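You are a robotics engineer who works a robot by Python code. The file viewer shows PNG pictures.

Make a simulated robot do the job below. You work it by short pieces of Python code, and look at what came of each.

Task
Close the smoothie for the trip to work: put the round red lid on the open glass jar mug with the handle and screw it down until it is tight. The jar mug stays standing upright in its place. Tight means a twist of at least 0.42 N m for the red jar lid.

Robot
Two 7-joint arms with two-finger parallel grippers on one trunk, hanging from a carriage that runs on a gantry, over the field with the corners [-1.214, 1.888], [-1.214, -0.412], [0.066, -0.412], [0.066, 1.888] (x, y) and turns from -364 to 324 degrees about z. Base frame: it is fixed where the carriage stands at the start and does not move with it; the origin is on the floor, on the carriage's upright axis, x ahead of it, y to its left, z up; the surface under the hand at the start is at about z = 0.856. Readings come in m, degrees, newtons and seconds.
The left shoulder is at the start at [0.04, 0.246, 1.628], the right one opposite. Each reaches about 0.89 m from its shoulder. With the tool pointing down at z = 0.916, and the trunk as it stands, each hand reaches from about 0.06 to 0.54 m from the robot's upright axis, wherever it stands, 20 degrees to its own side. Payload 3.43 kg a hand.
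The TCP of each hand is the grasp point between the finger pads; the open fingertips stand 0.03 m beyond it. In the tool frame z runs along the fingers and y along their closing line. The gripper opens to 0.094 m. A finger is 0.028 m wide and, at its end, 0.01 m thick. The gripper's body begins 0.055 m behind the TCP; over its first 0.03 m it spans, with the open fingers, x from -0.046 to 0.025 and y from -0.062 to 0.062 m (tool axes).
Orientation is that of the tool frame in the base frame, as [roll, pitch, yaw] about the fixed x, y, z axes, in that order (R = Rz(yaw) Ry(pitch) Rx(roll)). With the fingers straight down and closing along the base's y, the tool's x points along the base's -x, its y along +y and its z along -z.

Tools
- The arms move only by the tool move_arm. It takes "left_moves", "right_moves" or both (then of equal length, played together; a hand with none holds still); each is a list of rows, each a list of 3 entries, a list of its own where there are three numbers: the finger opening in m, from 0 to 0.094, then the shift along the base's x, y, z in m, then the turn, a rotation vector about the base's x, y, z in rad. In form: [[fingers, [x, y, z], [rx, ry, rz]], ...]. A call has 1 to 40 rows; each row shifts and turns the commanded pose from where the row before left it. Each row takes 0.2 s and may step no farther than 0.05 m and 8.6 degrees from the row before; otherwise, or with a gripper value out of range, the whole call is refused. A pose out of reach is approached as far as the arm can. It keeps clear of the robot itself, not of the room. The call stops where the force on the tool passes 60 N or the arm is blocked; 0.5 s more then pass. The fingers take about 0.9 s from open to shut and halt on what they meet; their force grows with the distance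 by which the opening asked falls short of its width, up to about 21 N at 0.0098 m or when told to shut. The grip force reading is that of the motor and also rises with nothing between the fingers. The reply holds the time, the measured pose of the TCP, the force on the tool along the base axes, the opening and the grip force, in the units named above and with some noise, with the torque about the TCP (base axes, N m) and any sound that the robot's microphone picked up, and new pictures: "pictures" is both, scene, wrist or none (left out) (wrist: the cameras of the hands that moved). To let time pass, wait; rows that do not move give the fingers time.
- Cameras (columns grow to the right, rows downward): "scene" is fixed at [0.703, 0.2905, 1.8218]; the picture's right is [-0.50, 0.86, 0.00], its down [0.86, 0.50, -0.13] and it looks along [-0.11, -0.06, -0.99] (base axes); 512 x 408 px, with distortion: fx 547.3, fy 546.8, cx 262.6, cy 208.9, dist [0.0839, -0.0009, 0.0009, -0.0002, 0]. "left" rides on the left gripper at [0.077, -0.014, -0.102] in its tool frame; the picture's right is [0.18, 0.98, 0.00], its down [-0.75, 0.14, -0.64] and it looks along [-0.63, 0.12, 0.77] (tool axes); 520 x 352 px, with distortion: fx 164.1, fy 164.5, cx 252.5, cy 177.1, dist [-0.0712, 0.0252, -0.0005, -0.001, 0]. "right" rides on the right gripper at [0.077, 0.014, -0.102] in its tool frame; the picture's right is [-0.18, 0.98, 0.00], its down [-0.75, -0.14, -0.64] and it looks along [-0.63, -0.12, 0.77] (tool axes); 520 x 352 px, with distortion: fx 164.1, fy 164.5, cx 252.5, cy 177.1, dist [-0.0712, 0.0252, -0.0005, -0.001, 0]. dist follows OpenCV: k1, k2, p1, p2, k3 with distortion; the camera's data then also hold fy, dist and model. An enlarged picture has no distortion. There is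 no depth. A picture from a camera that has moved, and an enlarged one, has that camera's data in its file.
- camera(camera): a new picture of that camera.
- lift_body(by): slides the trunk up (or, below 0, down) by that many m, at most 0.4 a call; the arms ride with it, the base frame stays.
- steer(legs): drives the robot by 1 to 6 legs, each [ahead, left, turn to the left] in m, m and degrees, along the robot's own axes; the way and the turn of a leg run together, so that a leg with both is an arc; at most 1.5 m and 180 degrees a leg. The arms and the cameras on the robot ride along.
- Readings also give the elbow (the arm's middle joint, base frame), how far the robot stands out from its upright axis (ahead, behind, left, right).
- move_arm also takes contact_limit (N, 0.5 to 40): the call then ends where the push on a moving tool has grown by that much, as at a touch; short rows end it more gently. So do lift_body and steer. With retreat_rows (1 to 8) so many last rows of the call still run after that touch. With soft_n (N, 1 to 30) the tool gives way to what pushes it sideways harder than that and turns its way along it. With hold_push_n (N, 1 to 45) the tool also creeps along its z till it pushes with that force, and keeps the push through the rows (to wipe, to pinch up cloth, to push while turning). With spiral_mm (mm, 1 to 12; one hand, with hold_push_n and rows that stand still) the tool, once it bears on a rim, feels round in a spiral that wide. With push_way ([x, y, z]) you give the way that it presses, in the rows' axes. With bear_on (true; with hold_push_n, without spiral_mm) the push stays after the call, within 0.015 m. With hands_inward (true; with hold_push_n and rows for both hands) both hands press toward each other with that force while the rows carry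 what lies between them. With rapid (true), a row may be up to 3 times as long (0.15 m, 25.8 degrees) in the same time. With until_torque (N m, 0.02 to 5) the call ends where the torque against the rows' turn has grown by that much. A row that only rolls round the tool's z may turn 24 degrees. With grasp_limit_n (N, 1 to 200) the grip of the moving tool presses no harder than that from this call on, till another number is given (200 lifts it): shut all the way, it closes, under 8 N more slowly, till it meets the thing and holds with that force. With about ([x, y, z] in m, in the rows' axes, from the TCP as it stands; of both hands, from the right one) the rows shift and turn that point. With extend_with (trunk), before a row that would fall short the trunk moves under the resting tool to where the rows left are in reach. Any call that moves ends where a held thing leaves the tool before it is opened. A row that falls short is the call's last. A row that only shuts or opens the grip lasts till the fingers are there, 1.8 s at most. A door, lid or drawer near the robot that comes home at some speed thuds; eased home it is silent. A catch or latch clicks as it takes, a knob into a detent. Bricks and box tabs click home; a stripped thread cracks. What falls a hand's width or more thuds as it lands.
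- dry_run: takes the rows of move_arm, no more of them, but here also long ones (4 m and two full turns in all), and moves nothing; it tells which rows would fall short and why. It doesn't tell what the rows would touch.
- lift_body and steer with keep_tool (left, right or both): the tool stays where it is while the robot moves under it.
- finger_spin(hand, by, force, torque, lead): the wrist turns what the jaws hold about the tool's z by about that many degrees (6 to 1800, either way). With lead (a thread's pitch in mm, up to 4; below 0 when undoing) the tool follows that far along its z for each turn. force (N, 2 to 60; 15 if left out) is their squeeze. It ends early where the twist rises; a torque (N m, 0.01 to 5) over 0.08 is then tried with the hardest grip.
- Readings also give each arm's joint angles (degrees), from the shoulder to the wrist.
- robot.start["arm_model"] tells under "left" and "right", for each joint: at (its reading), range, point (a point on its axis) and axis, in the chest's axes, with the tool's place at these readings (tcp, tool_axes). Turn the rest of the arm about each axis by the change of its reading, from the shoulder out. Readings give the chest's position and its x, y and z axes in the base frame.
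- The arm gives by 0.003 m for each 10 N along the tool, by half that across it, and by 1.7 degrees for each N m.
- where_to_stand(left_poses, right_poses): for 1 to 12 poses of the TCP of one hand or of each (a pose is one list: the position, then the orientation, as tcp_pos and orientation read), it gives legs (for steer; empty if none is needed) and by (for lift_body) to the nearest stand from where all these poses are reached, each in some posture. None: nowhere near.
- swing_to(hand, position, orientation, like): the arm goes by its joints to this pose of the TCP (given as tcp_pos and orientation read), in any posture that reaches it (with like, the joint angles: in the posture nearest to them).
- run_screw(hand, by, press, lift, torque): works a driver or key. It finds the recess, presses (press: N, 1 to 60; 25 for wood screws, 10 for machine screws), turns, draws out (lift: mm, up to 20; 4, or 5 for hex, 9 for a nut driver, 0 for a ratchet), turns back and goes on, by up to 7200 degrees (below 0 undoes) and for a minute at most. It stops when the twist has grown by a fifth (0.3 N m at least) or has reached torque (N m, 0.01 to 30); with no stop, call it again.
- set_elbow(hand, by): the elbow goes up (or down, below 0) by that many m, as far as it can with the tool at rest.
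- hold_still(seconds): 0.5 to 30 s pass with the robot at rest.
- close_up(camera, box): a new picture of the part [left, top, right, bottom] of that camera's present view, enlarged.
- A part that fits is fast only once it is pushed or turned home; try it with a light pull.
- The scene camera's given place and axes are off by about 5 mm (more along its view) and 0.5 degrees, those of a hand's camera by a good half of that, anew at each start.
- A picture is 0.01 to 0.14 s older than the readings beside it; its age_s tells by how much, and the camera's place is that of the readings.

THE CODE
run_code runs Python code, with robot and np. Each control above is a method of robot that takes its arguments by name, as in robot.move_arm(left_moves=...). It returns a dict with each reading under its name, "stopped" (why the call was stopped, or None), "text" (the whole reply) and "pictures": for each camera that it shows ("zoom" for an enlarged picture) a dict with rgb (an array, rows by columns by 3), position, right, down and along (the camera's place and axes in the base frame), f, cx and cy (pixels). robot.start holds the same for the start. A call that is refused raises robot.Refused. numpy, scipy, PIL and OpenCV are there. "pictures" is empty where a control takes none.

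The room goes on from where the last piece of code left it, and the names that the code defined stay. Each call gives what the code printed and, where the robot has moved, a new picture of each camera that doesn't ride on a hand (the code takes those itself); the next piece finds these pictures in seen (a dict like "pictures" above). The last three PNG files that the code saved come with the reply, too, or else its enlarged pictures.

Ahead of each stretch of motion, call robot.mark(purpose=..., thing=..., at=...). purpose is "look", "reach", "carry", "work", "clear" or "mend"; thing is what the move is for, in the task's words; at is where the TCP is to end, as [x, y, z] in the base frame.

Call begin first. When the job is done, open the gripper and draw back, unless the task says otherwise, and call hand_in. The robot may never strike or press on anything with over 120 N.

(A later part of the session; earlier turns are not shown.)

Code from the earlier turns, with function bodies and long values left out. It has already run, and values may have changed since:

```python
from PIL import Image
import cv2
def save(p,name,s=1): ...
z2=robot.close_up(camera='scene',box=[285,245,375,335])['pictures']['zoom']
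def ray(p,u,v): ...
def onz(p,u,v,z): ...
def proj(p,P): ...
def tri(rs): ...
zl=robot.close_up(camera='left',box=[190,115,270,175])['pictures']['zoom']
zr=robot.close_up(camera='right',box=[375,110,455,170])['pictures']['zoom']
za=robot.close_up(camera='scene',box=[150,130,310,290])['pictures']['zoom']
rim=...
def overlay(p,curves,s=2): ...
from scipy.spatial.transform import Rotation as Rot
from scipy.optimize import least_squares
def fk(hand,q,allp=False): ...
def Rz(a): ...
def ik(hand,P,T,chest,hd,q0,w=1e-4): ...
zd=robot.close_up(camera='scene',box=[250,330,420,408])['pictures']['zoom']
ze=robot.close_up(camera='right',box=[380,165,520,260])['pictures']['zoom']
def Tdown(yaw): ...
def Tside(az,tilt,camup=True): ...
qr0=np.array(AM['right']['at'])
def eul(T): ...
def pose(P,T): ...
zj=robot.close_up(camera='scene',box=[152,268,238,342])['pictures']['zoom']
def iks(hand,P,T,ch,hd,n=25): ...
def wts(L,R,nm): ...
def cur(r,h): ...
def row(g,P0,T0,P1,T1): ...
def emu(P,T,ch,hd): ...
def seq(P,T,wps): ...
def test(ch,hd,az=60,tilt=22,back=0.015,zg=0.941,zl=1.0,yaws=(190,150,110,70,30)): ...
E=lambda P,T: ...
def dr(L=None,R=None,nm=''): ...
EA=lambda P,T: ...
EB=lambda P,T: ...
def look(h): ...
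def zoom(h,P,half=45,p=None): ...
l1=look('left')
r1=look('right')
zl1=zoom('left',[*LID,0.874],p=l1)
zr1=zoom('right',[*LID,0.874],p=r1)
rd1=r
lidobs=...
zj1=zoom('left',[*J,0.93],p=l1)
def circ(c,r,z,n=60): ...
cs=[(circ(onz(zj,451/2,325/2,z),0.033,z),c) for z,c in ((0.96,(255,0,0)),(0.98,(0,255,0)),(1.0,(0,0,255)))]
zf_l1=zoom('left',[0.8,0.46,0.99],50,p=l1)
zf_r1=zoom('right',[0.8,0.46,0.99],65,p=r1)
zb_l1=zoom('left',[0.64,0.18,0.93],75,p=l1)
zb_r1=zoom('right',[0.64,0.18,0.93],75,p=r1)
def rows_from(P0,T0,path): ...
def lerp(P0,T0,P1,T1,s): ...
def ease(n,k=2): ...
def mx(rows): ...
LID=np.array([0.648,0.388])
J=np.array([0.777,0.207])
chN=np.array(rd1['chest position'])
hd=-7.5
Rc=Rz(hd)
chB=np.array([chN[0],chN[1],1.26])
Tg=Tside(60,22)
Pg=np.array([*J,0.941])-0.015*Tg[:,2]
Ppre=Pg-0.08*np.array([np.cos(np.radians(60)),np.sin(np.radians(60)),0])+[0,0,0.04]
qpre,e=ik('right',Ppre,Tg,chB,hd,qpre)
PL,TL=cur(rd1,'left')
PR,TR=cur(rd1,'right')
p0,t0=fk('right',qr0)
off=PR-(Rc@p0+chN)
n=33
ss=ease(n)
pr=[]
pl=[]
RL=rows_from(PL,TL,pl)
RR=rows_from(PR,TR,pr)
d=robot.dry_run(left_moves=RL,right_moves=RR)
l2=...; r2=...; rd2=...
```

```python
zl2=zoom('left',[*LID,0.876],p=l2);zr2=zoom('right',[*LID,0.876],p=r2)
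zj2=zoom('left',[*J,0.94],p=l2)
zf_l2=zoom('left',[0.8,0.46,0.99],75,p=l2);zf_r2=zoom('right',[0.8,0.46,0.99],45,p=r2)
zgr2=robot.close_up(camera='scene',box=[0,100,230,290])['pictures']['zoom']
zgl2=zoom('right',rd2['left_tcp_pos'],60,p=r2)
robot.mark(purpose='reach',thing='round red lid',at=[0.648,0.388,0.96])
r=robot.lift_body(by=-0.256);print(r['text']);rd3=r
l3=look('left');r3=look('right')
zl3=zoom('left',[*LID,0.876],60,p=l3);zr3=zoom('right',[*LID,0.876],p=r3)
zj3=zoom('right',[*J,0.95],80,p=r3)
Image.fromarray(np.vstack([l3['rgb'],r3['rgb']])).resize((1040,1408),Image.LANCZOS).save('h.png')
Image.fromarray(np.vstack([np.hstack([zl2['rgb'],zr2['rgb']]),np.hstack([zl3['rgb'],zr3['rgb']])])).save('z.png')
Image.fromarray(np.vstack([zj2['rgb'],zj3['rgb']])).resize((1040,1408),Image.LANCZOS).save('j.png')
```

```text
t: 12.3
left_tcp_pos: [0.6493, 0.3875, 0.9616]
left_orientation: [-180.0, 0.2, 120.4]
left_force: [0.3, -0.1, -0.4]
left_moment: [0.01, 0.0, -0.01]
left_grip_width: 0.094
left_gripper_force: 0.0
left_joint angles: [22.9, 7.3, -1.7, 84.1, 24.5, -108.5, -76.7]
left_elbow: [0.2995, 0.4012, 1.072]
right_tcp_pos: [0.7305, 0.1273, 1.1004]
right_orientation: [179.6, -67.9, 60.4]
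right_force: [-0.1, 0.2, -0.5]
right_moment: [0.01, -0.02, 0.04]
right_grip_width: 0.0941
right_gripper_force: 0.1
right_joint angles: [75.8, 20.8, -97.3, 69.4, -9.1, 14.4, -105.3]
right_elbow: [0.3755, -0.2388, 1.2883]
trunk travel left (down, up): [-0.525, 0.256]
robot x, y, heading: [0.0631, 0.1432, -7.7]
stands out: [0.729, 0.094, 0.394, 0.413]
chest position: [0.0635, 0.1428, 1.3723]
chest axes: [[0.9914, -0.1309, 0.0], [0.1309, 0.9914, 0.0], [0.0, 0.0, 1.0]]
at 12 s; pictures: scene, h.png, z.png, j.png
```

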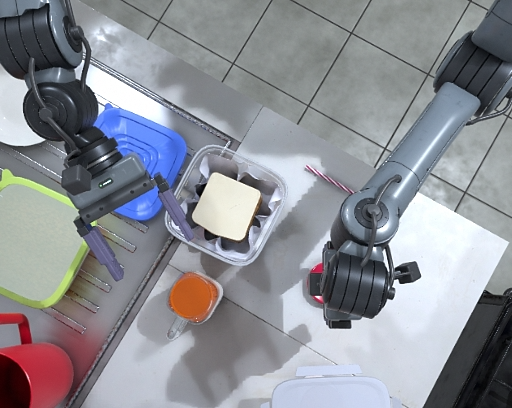

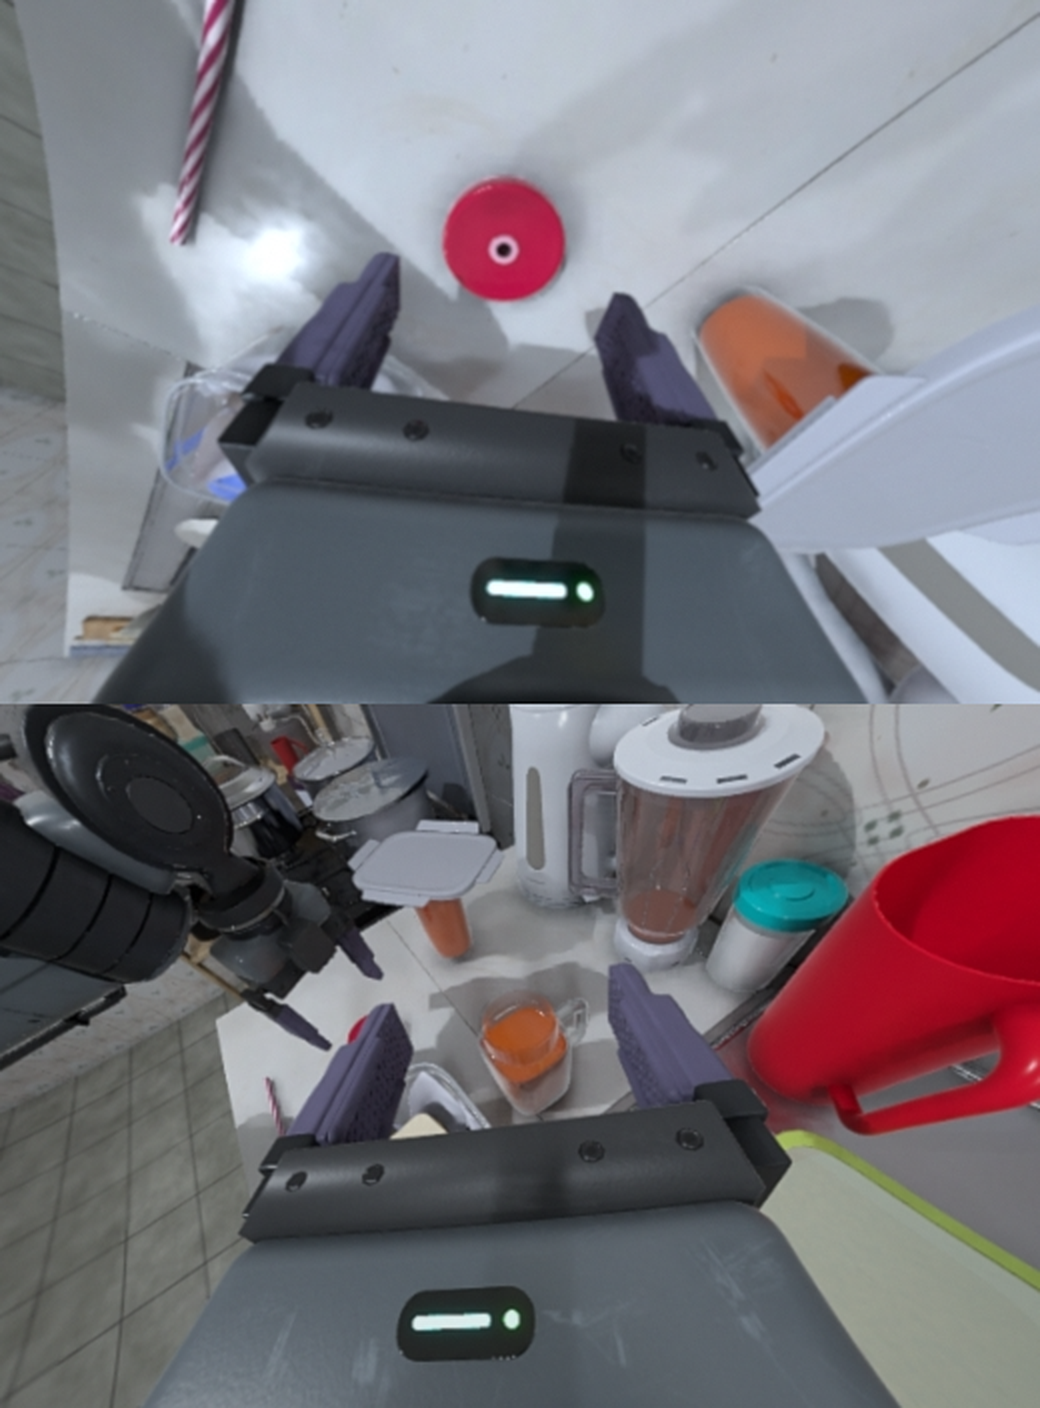

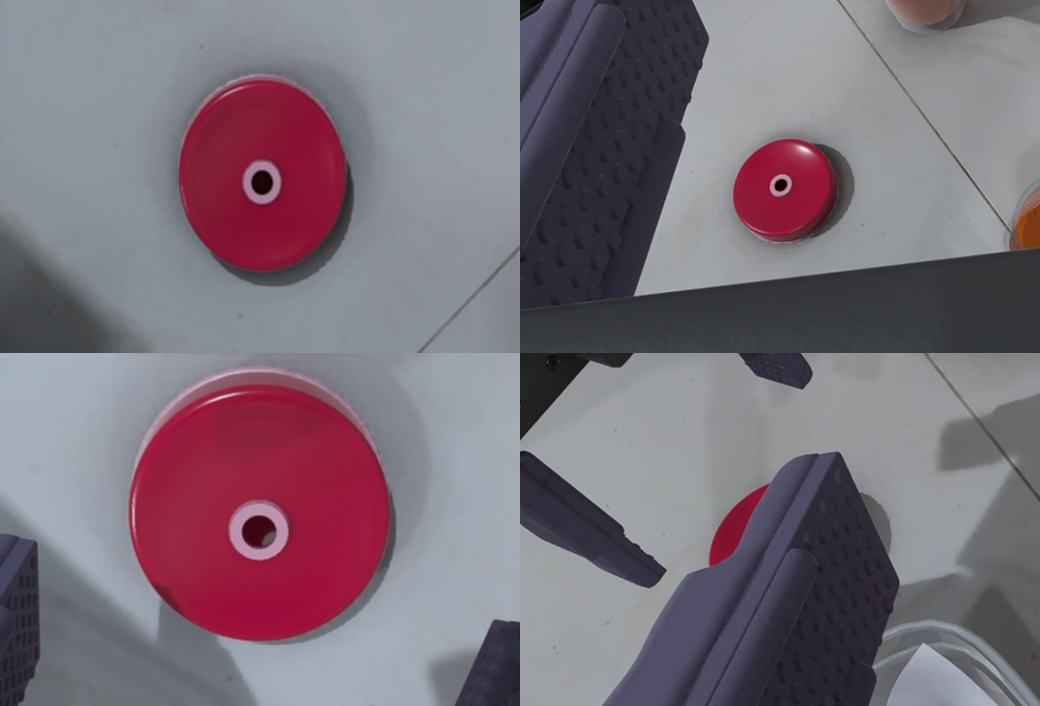

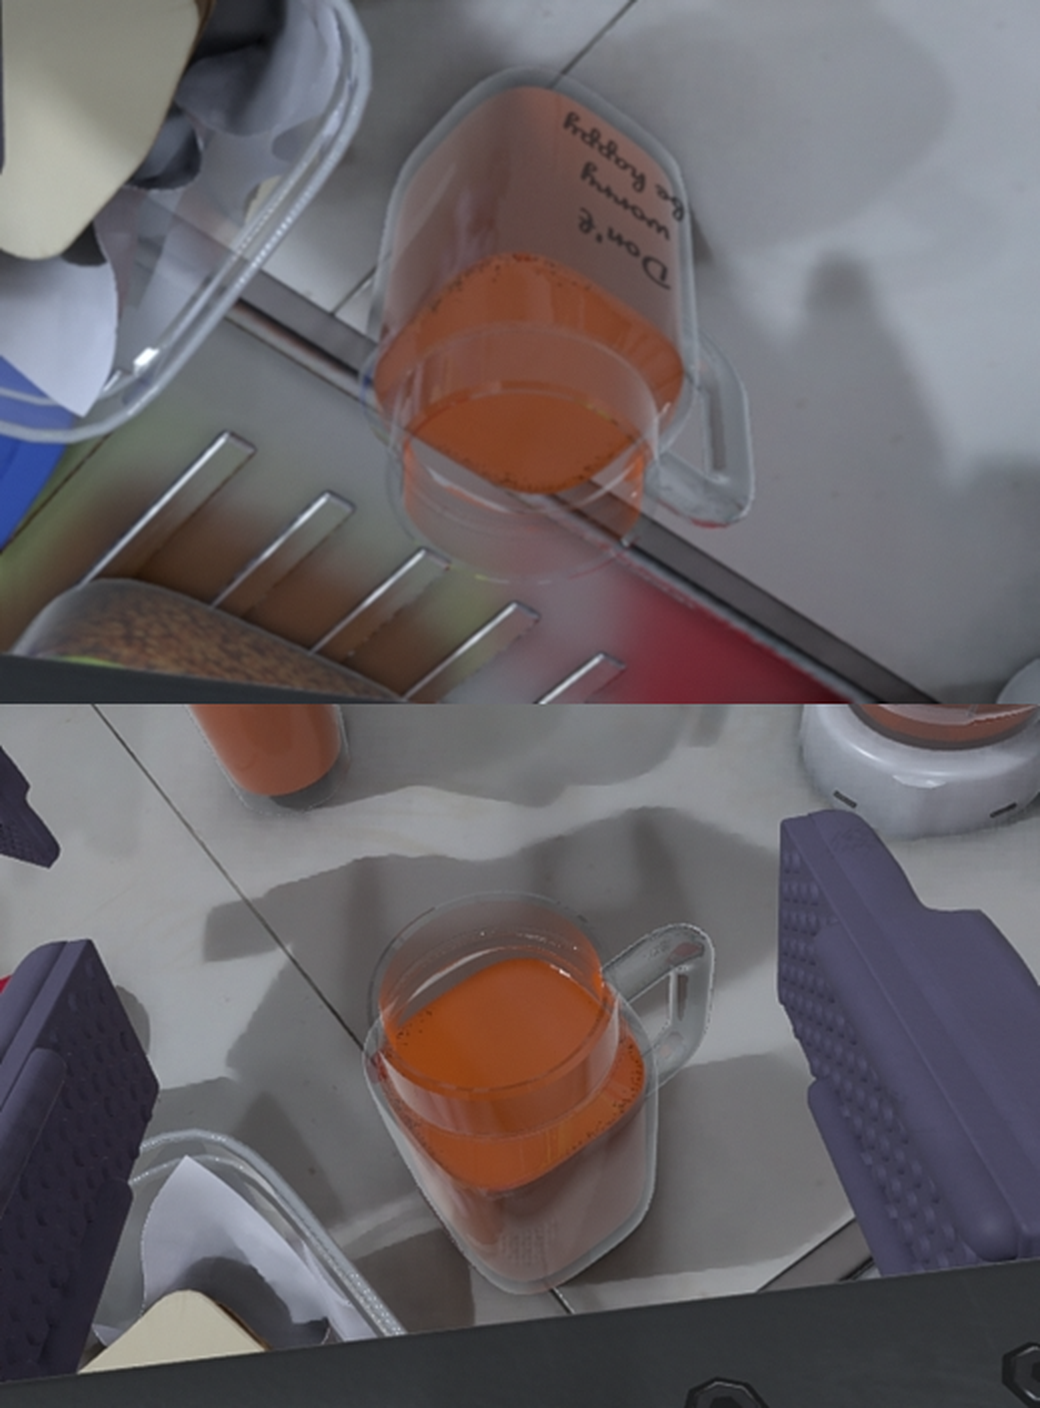

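```python
ftl=robot.close_up(camera='left',box=[170,100,330,208])['pictures']['zoom']
ftr=robot.close_up(camera='right',box=[170,100,330,208])['pictures']['zoom']
Image.fromarray(np.vstack([ftl['rgb'],ftr['rgb']])).resize((1040,1412),Image.LANCZOS).save('ft.png')
print(ftl['rgb'].shape,ftr['rgb'].shape)
def tips(rd,h,w=0.014):
    P,T=cur(rd,h);g=rd[h+'_grip_width']/2
    return [np.array([P+T@np.array([x,s*g,z]) for x,z in ((w,0.03),(-w,0.03),(-w,0.0),(w,0.0))]) for s in (1,-1)]
Image.fromarray(np.vstack([overlay(ftl,[(t,(255,255,0)) for t in tips(rd3,'left')]),overlay(ftr,[(t,(255,255,0)) for t in tips(rd3,'right')+tips(rd3,'left')])])).save('o.png')
Image.fromarray(np.vstack([np.hstack([zf_l1['rgb'],zf_r1['rgb']]),np.hstack([zf_l2['rgb'],zf_r2['rgb']])])).save('z.png')
```

```text
(353, 520, 3) (353, 520, 3)
at 12 s; pictures: ft.png, o.png, z.png
```

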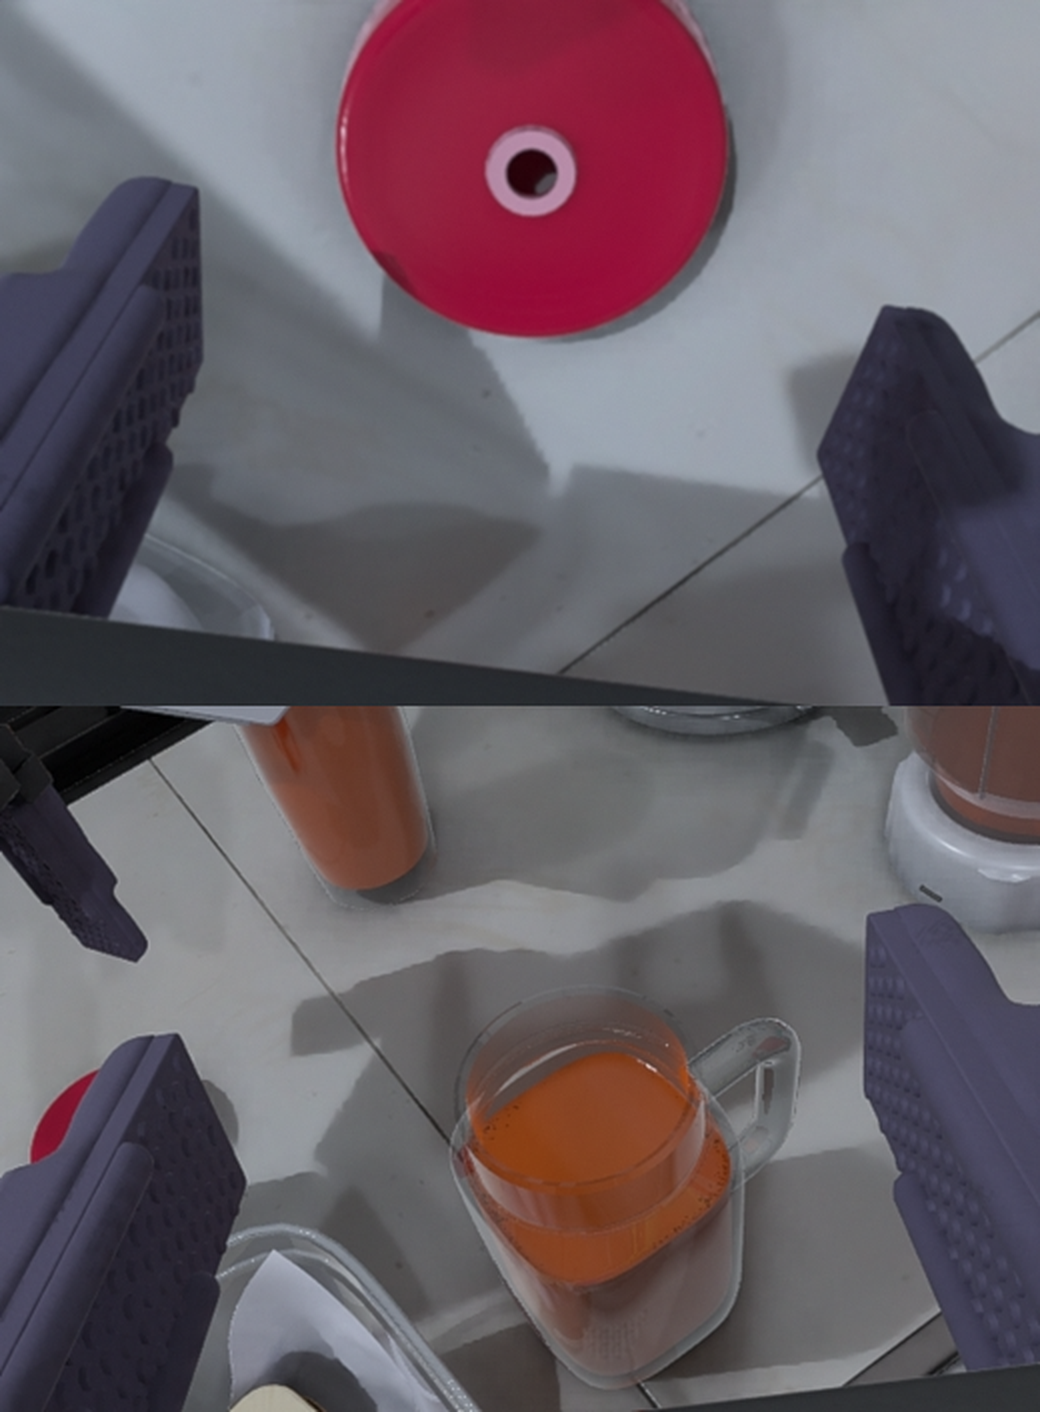

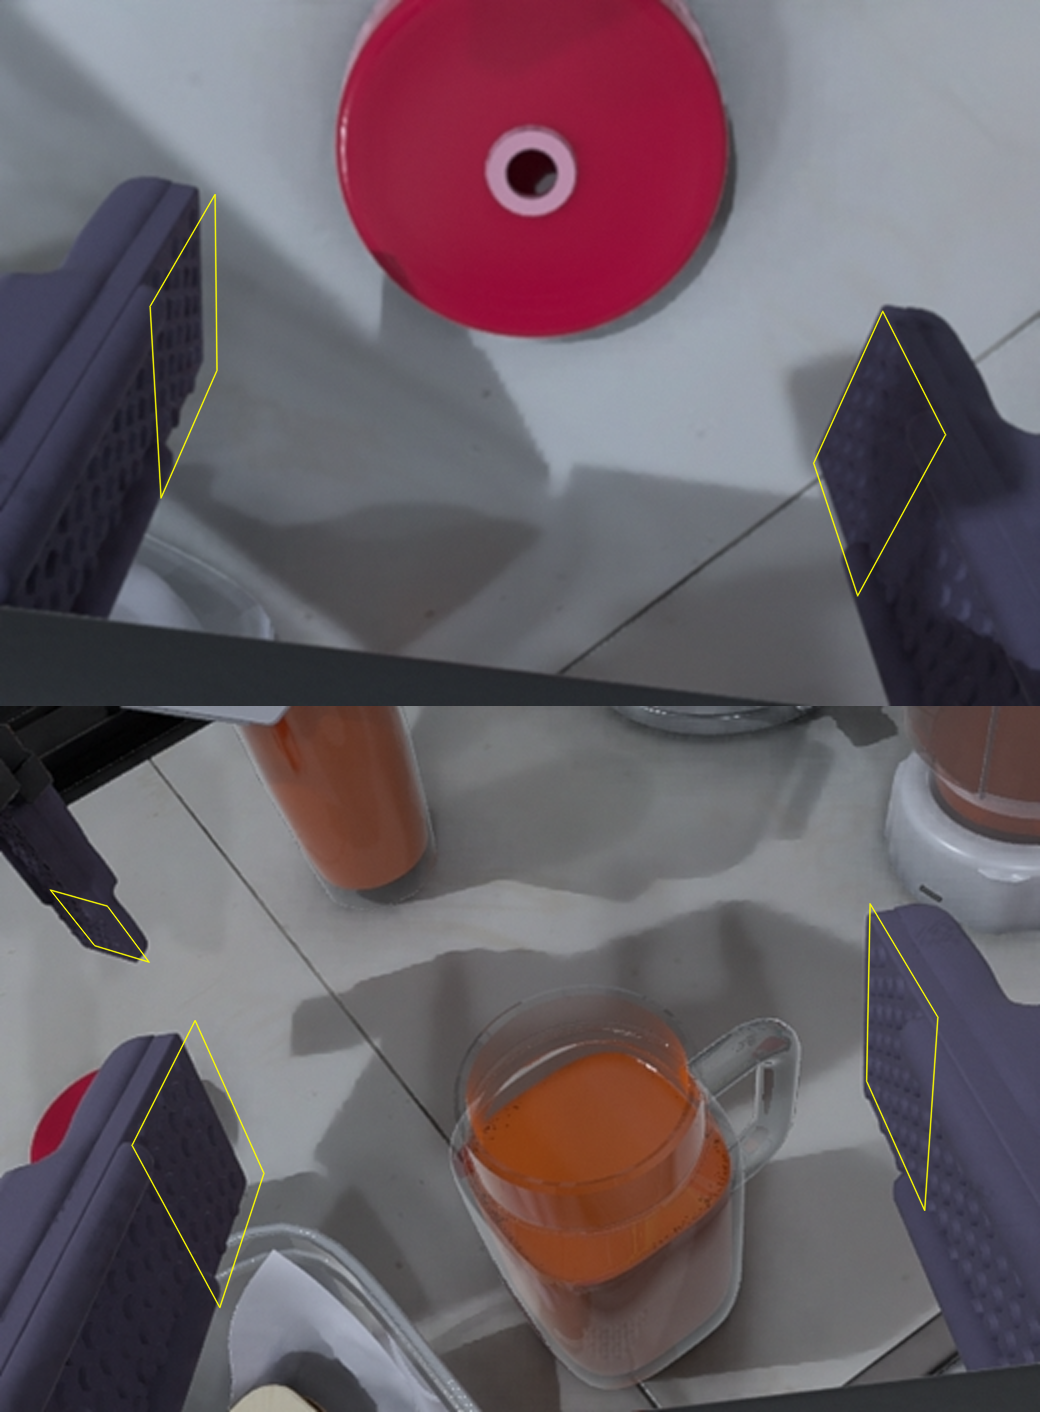

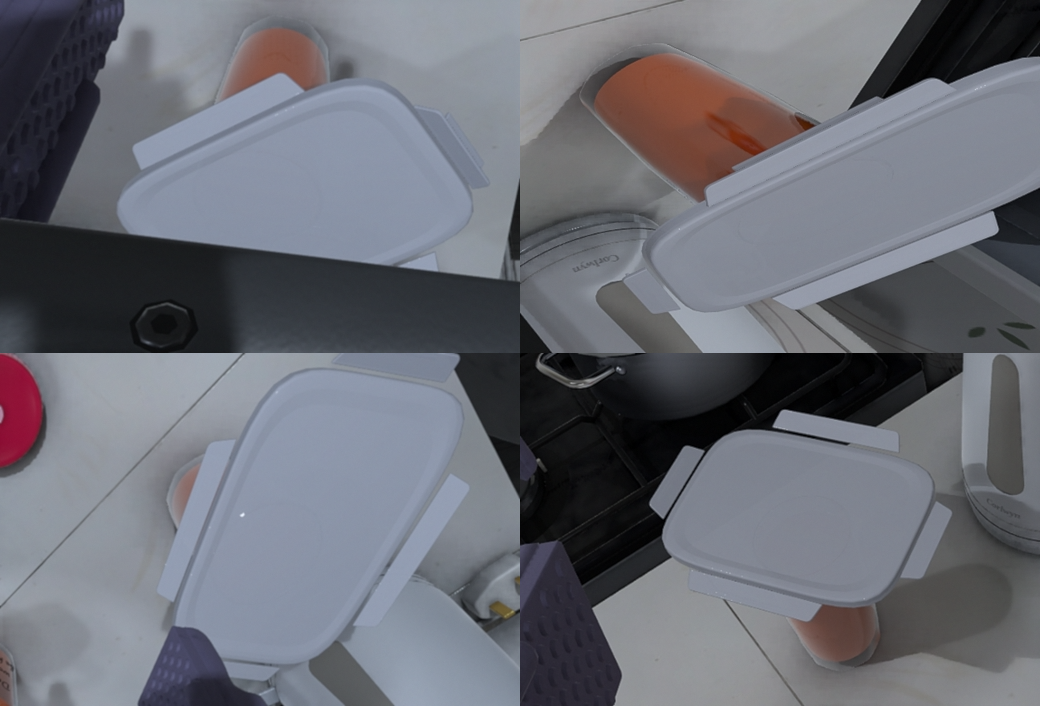

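```python
def corr(p,x):
    A=np.c_[p['right'],p['down'],p['along']];U,_,Vt=np.linalg.svd(A);A=U@Vt
    B=A@Rot.from_rotvec(x[3:]).as_matrix()
    q=dict(p);q['position']=np.array(p['position'])+A@x[:3];q['right'],q['down'],q['along']=B.T;return q
h2=lambda u,v:((u+.5)/2-.5,(v+.5)/2-.5)
obs=[(0,*o) for o in lidobs]+[(0,'left',zl2,262,182),(0,'right',zr2,260.5,185),(0,'left',zl3,259,178.5),(0,'left',ftl,*h2(531,172.5))]
obs+=[(1,'scene',zd,145,256.5),(1,'right',ze,214,165.5),(1,'left',zf_l1,133,147),(1,'right',zf_r1,187,189),(1,'left',zf_l2,158,241),(1,'right',zf_r2,289,268)]
obs+=[(2,'scene',zd,326.5,247.5),(2,'right',ze,394,103.5),(2,'left',zf_l1,282,73),(2,'right',zf_r1,413,78),(2,'left',zf_l2,210,89),(2,'right',zf_r2,169,235)]
fobs=[('left',ftl,rd3,'left',1,-1,*h2(198,187)),('left',ftl,rd3,'left',-1,-1,*h2(203,362)),('left',ftl,rd3,'left',1,1,*h2(885,306)),('left',ftl,rd3,'left',-1,1,*h2(818,457)),
('right',ftr,rd3,'right',1,-1,*h2(179,328)),('right',ftr,rd3,'right',-1,-1,*h2(246,478)),('right',ftr,rd3,'right',1,1,*h2(868,208)),('right',ftr,rd3,'right',-1,1,*h2(865,386)),
('right',ftr,rd3,'left',-1,1,*h2(137,256)),('right',ftr,rd3,'left',1,1,*h2(84,240))]
CI={'scene':0,'left':1,'right':2}
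def rres(p,u,v,P,s0,sa):
    o,d=ray(p,u,v);D=np.linalg.norm(P-o);return np.cross(P-o,d)/np.hypot(s0,sa*D)
def fun(x):
    C=x[:18].reshape(3,6);X=x[18:27].reshape(3,3);w,dg,dz=x[27:30];out=[]
    for i,c,p,u,v in obs:out+=list(rres(corr(p,C[CI[c]]),u,v,X[i],0.0006,0.0012 if c!='scene' else 0))
    for c,p,rd,h,sx,sy,u,v in fobs:
        P,T=cur(rd,h);out+=list(rres(corr(p,C[CI[c]]),u,v,P+T@np.array([sx*w,sy*(0.047+dg),0.03+dz]),0.0004 if c==h else 0.001,0))
    out+=list(C[0]/[.005,.005,.008,.009,.009,.009])+list(C[1]/([.002]*3+[.004]*3))+list(C[2]/([.002]*3+[.004]*3))+[(w-.014)/.001,dg/.001,dz/.0007]
    return np.array(out)
x0=np.r_[np.zeros(18),.648,.388,.876,.786,.398,.99,.737,.472,.99,.014,0,0]
sol=least_squares(fun,x0,x_scale=.001);CAL=sol.x[:18].reshape(3,6)
sd=np.sqrt(np.diag(np.linalg.inv(sol.jac.T@sol.jac)))
print(CAL,sol.x[18:],sd[18:],sol.cost);print(np.round(np.linalg.norm(sol.fun[:3*(len(obs)+len(fobs))].reshape(-1,3),axis=1),1))
cc=lambda c,p:corr(p,CAL[CI[c]])
G=sol.x[18:21]
cs=[(circ(G,0.036,0.856),(0,255,0)),(circ(G,0.036,G[2]-0.002),(255,255,0))]
Image.fromarray(np.vstack([overlay(cc('right',zr1),cs),overlay(cc('left',zl3),cs)])).save('o.png')
```

```text
[[-0.0007 -0.001  -0.004   0.0039 -0.0018 -0.0023]
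 [ 0.0016  0.0012  0.003   0.0029 -0.0055 -0.0031]
 [ 0.0011 -0.0012  0.0035  0.0044  0.0016  0.0003]] [ 0.6473  0.387   0.8767  0.7836  0.3958  0.9895  0.7347  0.4702  0.9893
  0.0136  0.0001 -0.0007] [0.0004 0.0004 0.0011 0.0006 0.0006 0.001  0.0006 0.0007 0.0011 0.0002
 0.0003 0.0005] 18.179412172462293
[0.2 0.8 0.3 0.6 0.7 0.6 0.5 0.5 0.4 0.3 1.6 0.6 0.9 2.3 1.4 0.2 0.3 0.5
 0.6 0.2 0.9 1.  0.6 0.7 0.8 0.9 0.3 0.5 0.8 1.4 1.5]
at 12 s; pictures: o.png
```

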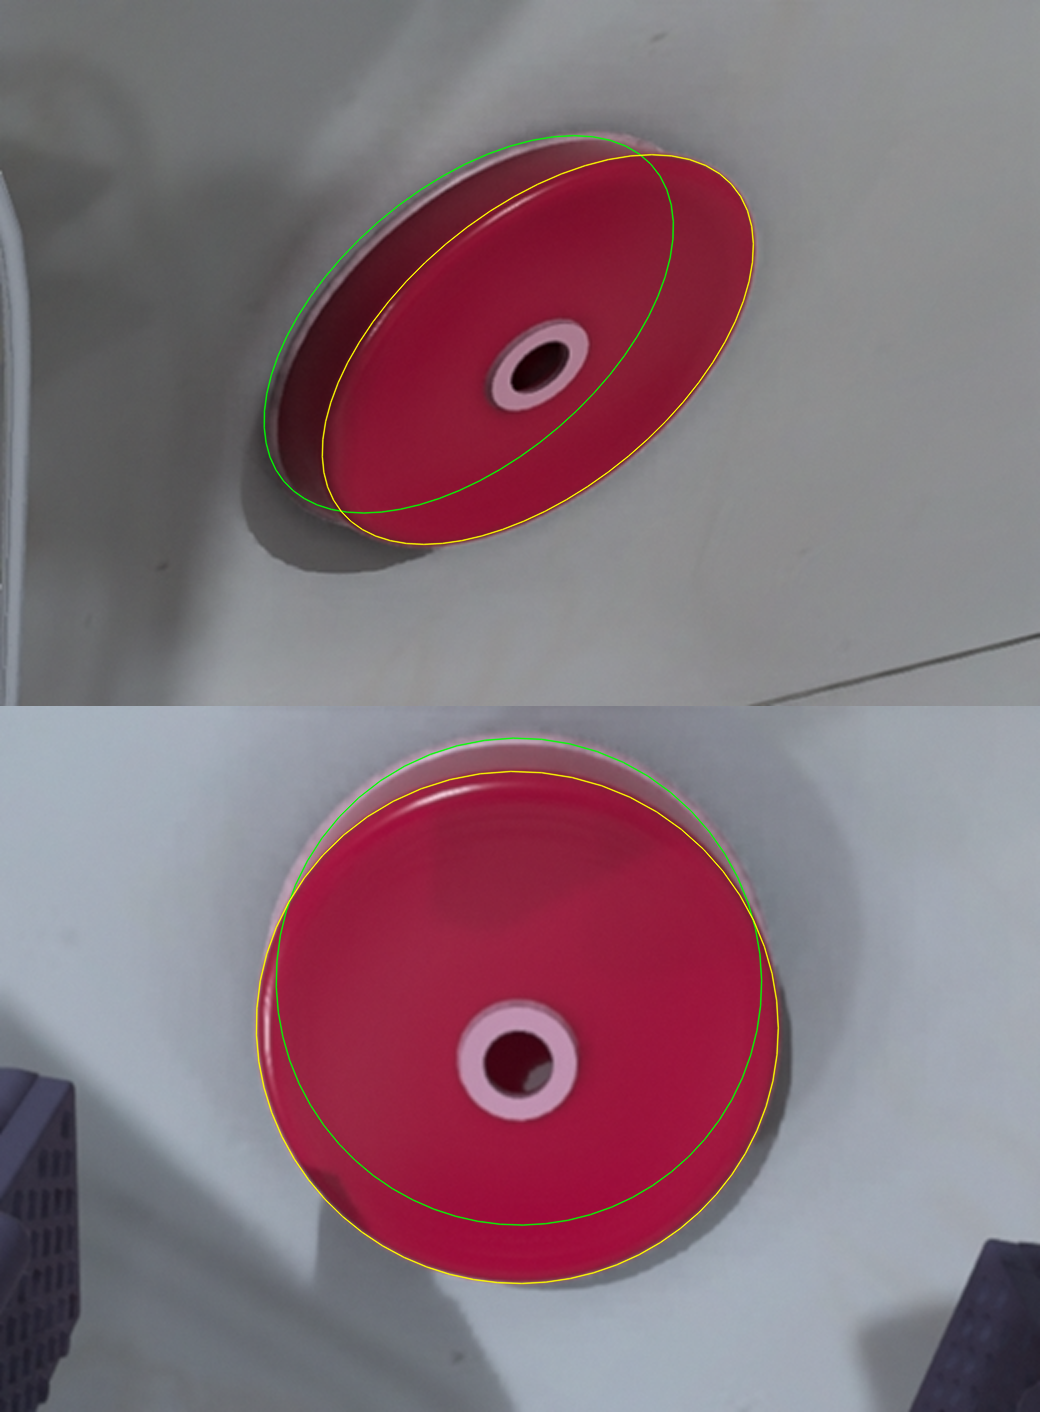

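```python
zj3b=zoom('right',[*J,0.955],50,p=r3)
def enh(p,s=2):
    im=cv2.resize(np.ascontiguousarray(p['rgb']).astype(np.uint8),None,fx=s,fy=s,interpolation=cv2.INTER_CUBIC).astype(np.float32)
    return np.clip(im+2.0*(cv2.GaussianBlur(im,(0,0),1.0)-cv2.GaussianBlur(im,(0,0),8)),0,255).astype(np.uint8)
Image.fromarray(np.vstack([enh(zj3b),enh(zj2)])).save('e.png')
Image.fromarray(enh(zj)).save('e2.png')
```

```text
at 12 s; pictures: e.png, e2.png
```

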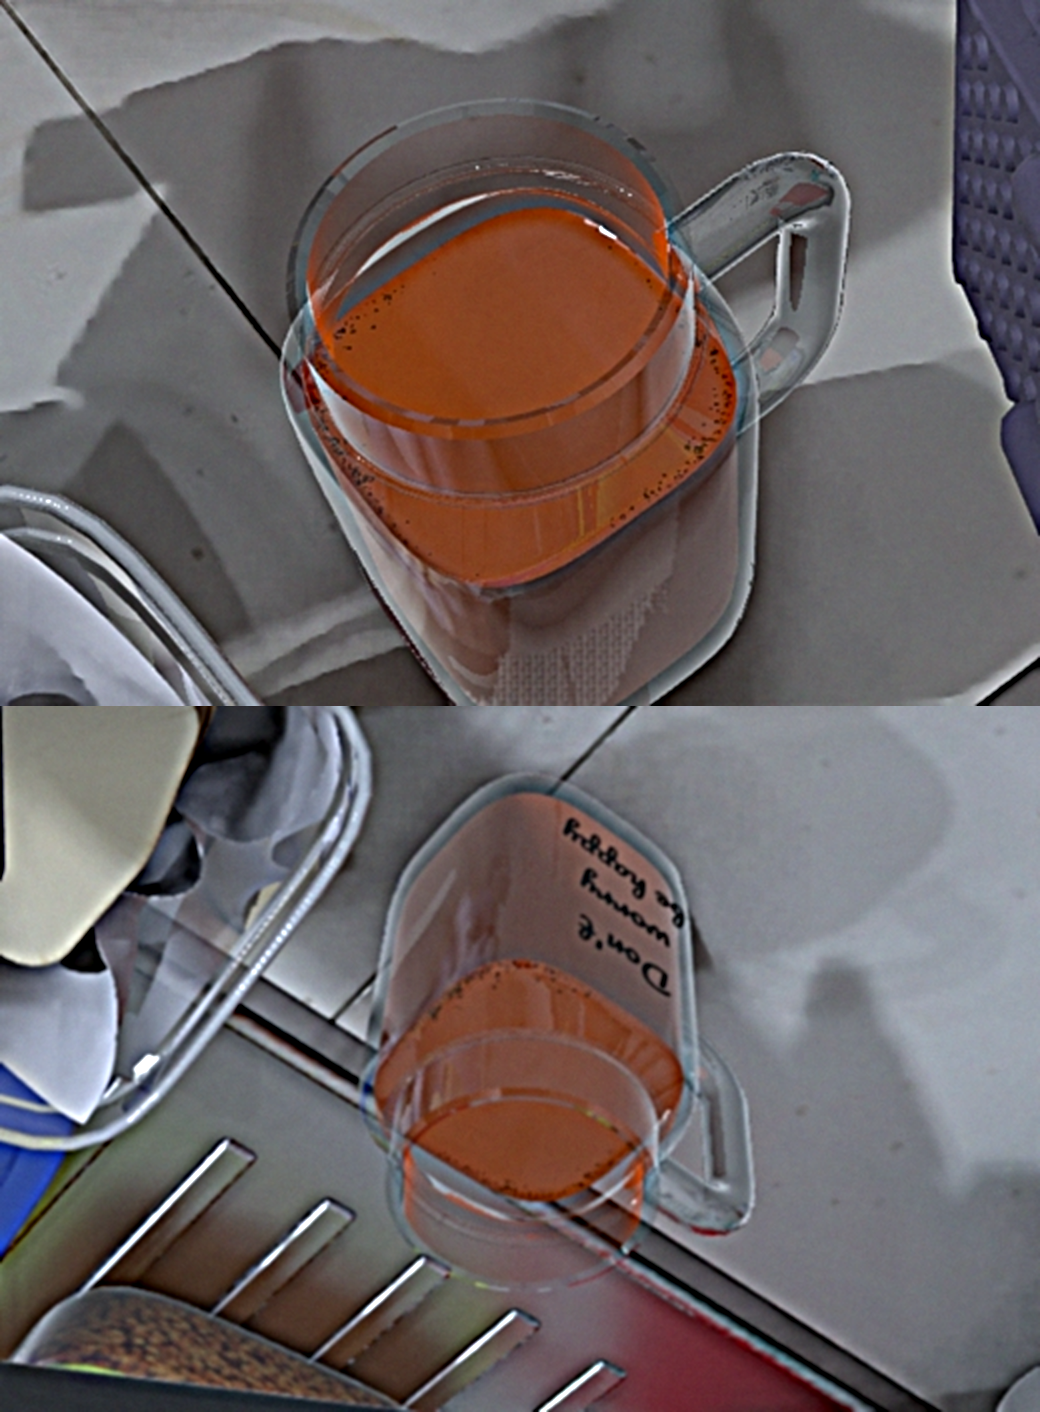

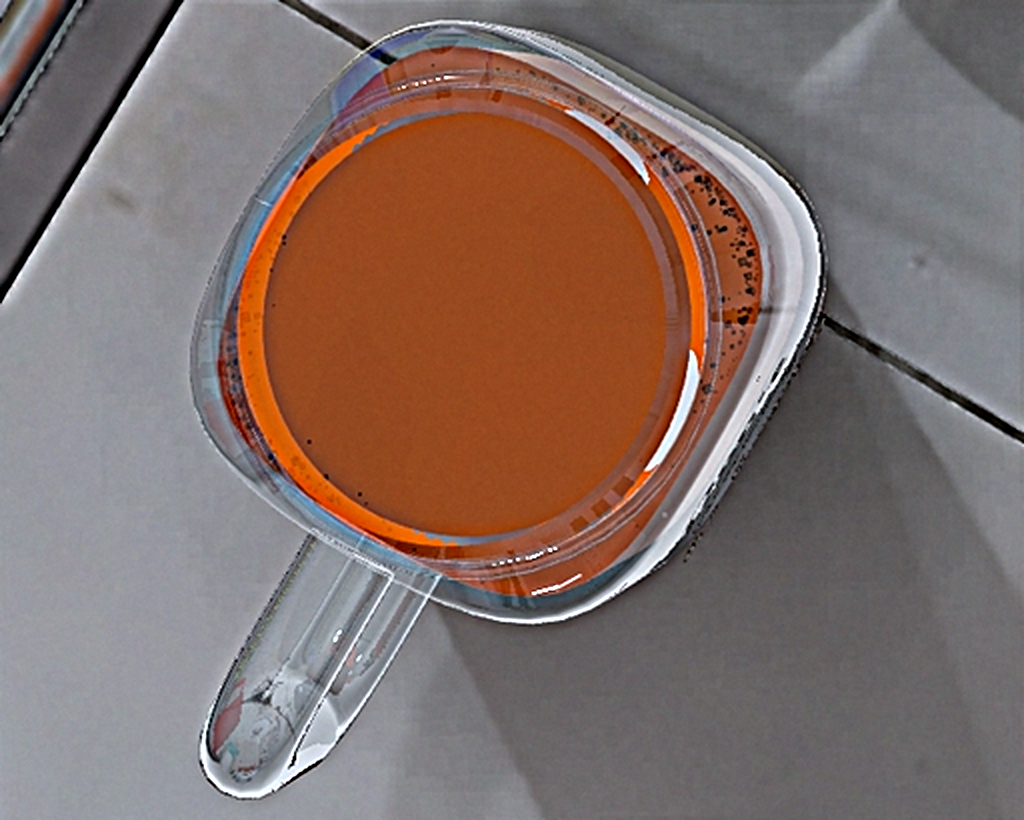

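```python
inner=[('right',zj3b,[(307,280),(505,114),(669,245),(480,419),(600,385),(380,404)]),
('left',zj2,[(403,1185-706),(520,1098-706),(642,1185-706),(590,1113-706),(450,1112-706)]),
('scene',zj,[(238,325),(664,325),(451,113),(440,546),(600,180),(300,482)])]
outer=[('right',zj3b,[(287,285),(505,98),(480,439),(380,131),(620,126),(600,408)]),
('left',zj2,[(388,1185-706),(520,1088-706),(520,1291-706)]),
('scene',zj,[(685,325)])]
nb=[('right',zj3b,[(480,496),(600,467),(390,477)]),('left',zj2,[(520,1033-706),(600,1051-706),(450,1048-706)])]
def cres(L,c,z,r):
    return [np.linalg.norm(onz(cc(cn,p),*h2(u,v),z)[:2]-c)-r for cn,p,pts in L for u,v in pts]
f=lambda x:np.array(cres(inner,x[:2],x[2],x[3])+cres(outer,x[:2],x[2],x[4])+cres(nb,x[:2],x[5],x[4]))*1000
s=least_squares(f,[*J,0.99,0.03,0.033,0.97],x_scale=.001);print(s.x,np.round(s.fun,1))
J=s.x[:2].copy();ZR=s.x[2]
def sq(c,a,n,rot,z,m=80):
    t=np.linspace(0,2*np.pi,m,endpoint=False);r=a/(np.abs(np.cos(t))**n+np.abs(np.sin(t))**n)**(1/n);t=t+np.radians(rot)
    return np.c_[c[0]+r*np.cos(t),c[1]+r*np.sin(t),np.full(m,z)]
cs=[(circ(J,s.x[4],ZR),(0,255,0)),(sq(J,0.036,4,2,0.95),(0,255,255)),(sq(J,0.036,4,2,0.862),(255,255,0))]
Image.fromarray(np.vstack([overlay(cc('right',zj3b),cs),overlay(cc('left',zj2),cs)])).save('o.png')
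Image.fromarray(overlay(cc('scene',zj),cs)).save('o2.png')
csb=[(np.array([onz(cc('scene',za),u/2,v/2,z) for u,v in rim]),c) for z,c in ((0.933,(255,0,0)),(0.94,(0,255,0)))]
Image.fromarray(np.vstack([overlay(cc('right',zb_r1),csb),overlay(cc('left',zb_l1),csb+cs)])).save('o3.png')
print(onz(cc('scene',zj),230/2,795/2,0.945),onz(cc('scene',zj),308/2,540/2,0.945),onz(cc('scene',zj),205/2,725/2,0.945))
```

```text
[0.7777 0.2075 0.9892 0.029  0.032  0.9684] [ 1.2 -0.2 -1.8 -0.1 -0.   1.6 -1.3  0.4 -0.5  0.9  0.6  2.4 -2.6  0.4
 -0.1 -2.3  1.3  1.5  0.1  0.2  1.6 -0.4  0.3 -0.8  0.3 -0.5 -2.7 -0.5
 -1.3  1.3  0.   0.5  0.2]
[0.8542 0.2078 0.945 ] [0.8183 0.1988 0.945 ] [0.8477 0.1997 0.945 ]
at 12 s; pictures: o.png, o2.png, o3.png
```

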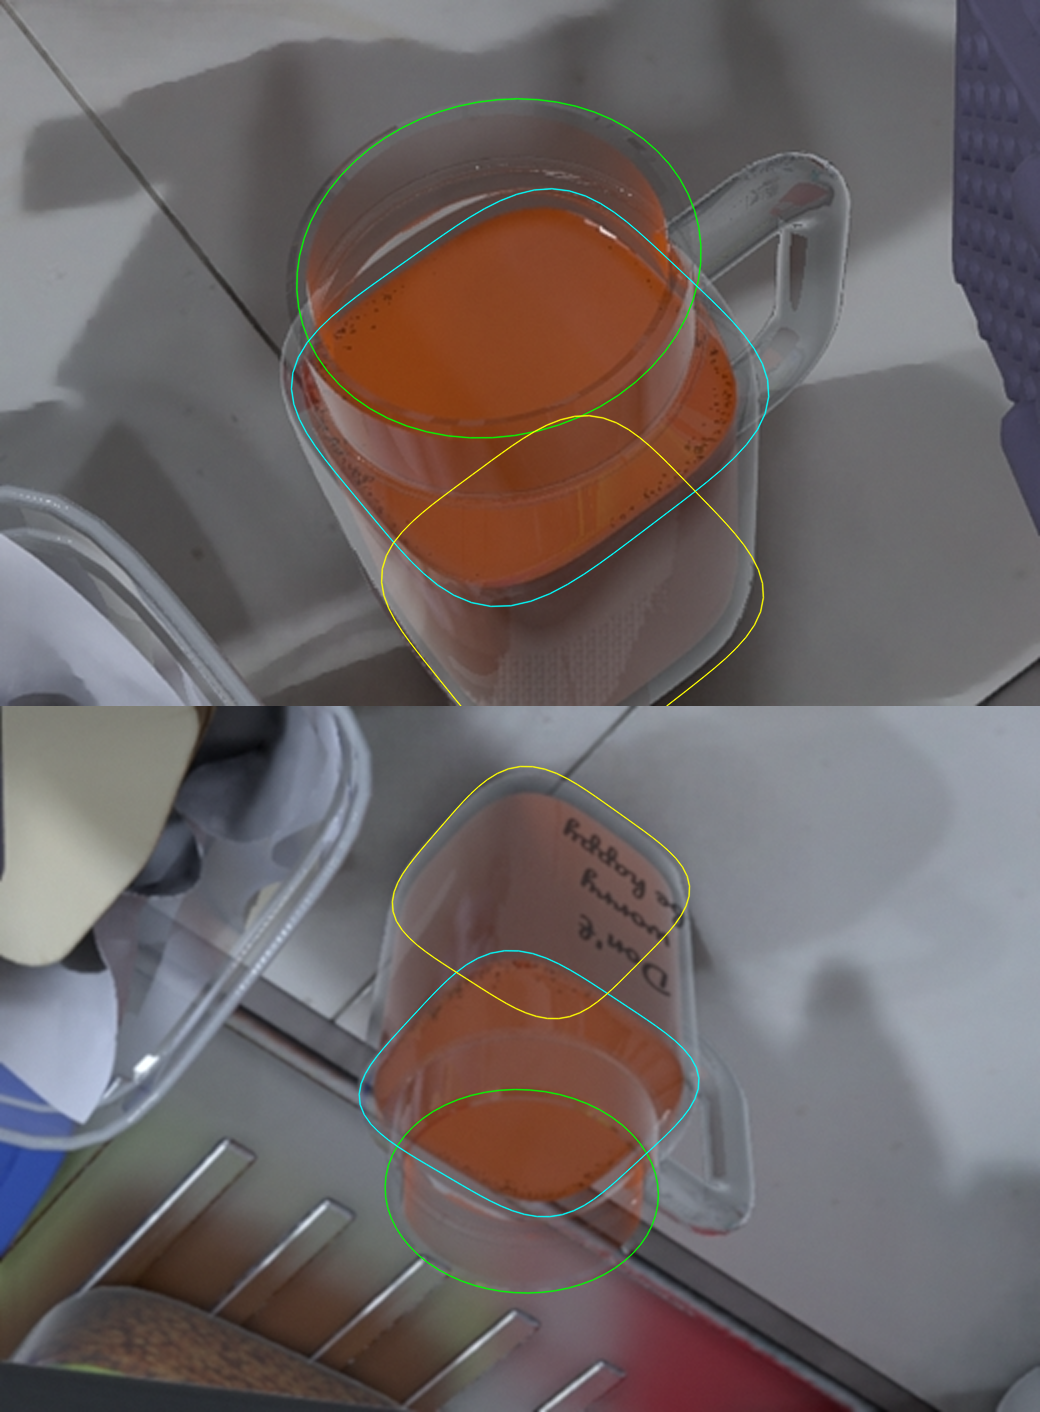

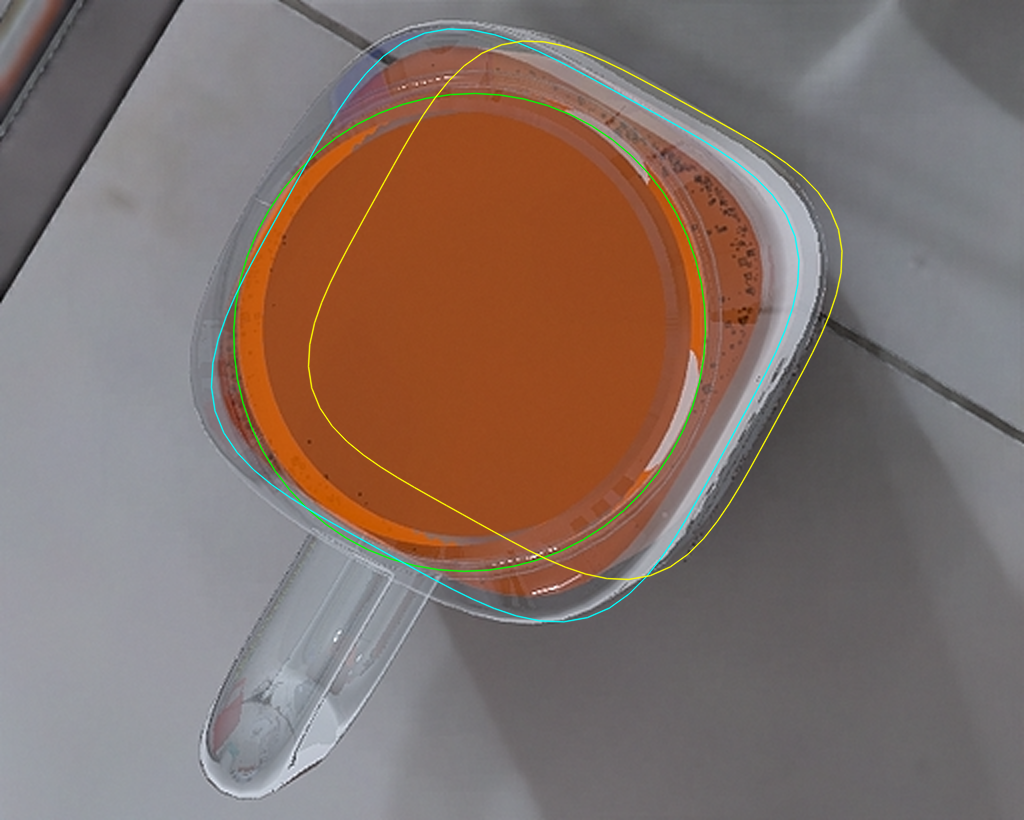

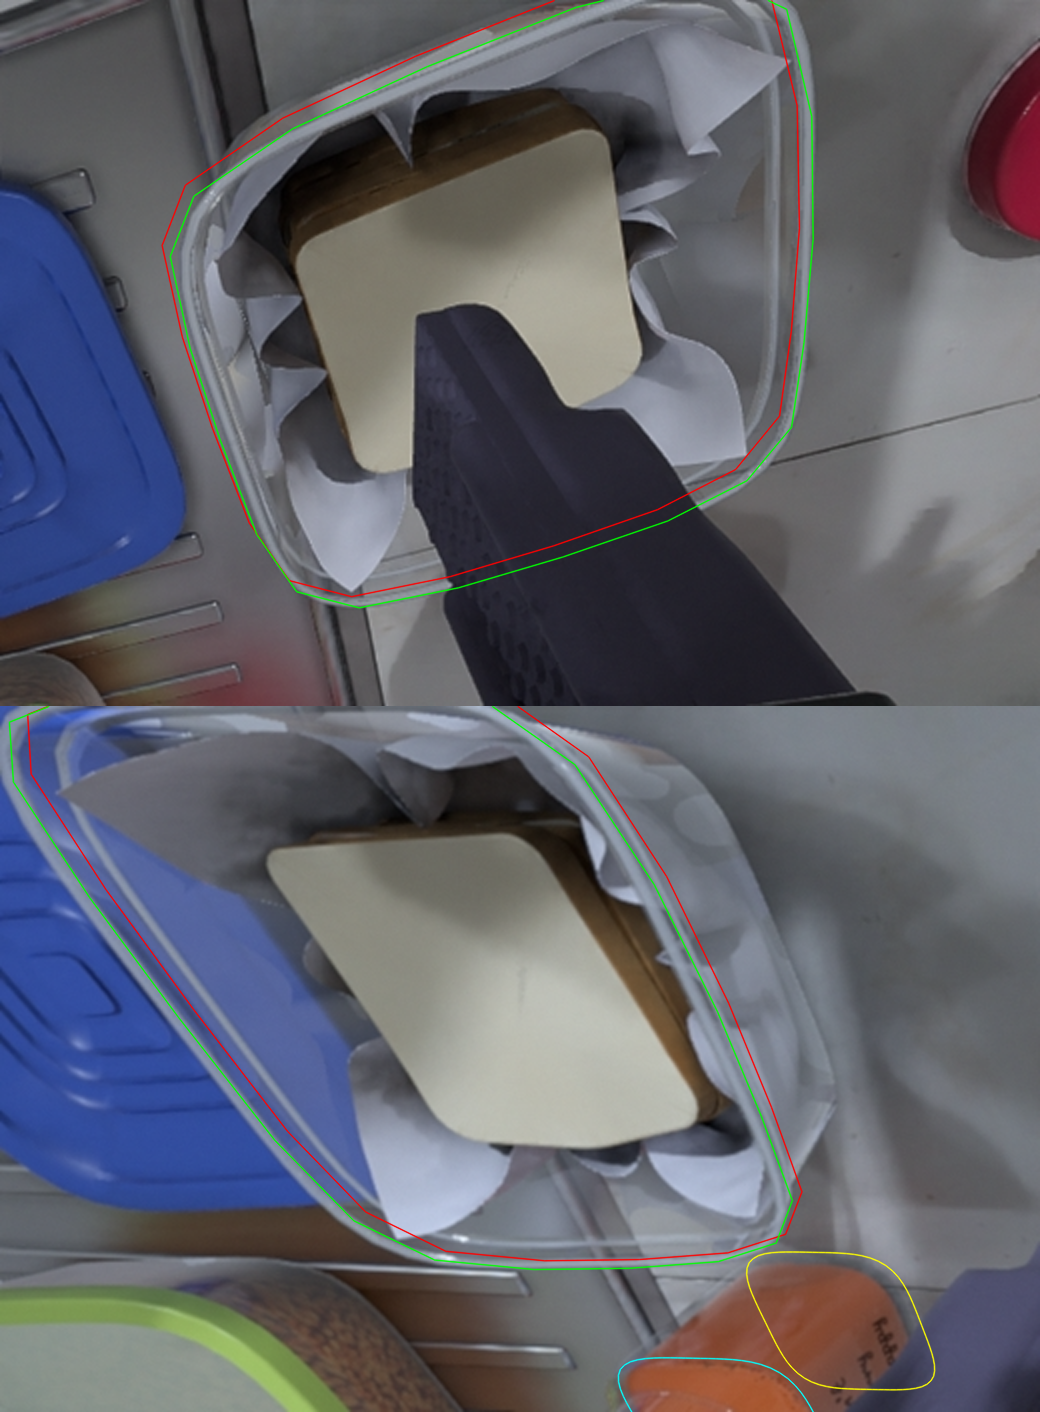

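```python
def boxes(g):
    B=[(-.025,.025,-.043,.043,-.105,-.055),(-.046,-.025,-.016,.016,-.097,-.06)]
    for s in(1,-1):
        for x,t,z0,z1 in((.014,.010,.005,.03),(.017,.014,-.055,.005),(.018,.015,-.075,-.055)):
            y=sorted([s*g/2,s*(g/2+t)]);B.append((-x,x,*y,z0,z1))
    return B
def wire(P,T,g,c=(255,255,0)):
    out=[]
    for x0,x1,y0,y1,z0,z1 in boxes(g):
        for z in(z0,z1):out.append([(x0,y0,z),(x1,y0,z),(x1,y1,z),(x0,y1,z)])
        for y in(y0,y1):out.append([(x0,y,z0),(x1,y,z0),(x1,y,z1),(x0,y,z1)])
    out.append(circ([0,0],.037,-.115,20));out.append(circ([0,0],.037,-.135,20))
    return [(np.array(o)@T.T+P,c) for o in out]
zg3=zoom('scene',np.array(rd3['right_tcp_pos'])+[-0.03,-0.05,0.02],125)
zgl3=zoom('right',np.array(rd3['left_tcp_pos'])+[0,0,.06],90,p=r3)
Image.fromarray(overlay(cc('scene',zg3),wire(*cur(rd3,'right'),.094))).save('o.png')
p=dict(cc('right',zgl3));p['rgb']=(255*(p['rgb']/255.)**0.5)
Image.fromarray(overlay(p,wire(*cur(rd3,'left'),.094))).save('o2.png')
save(zg3,'zg3.png',2)
```

```text
at 12 s; pictures: o.png, o2.png, zg3.png
```

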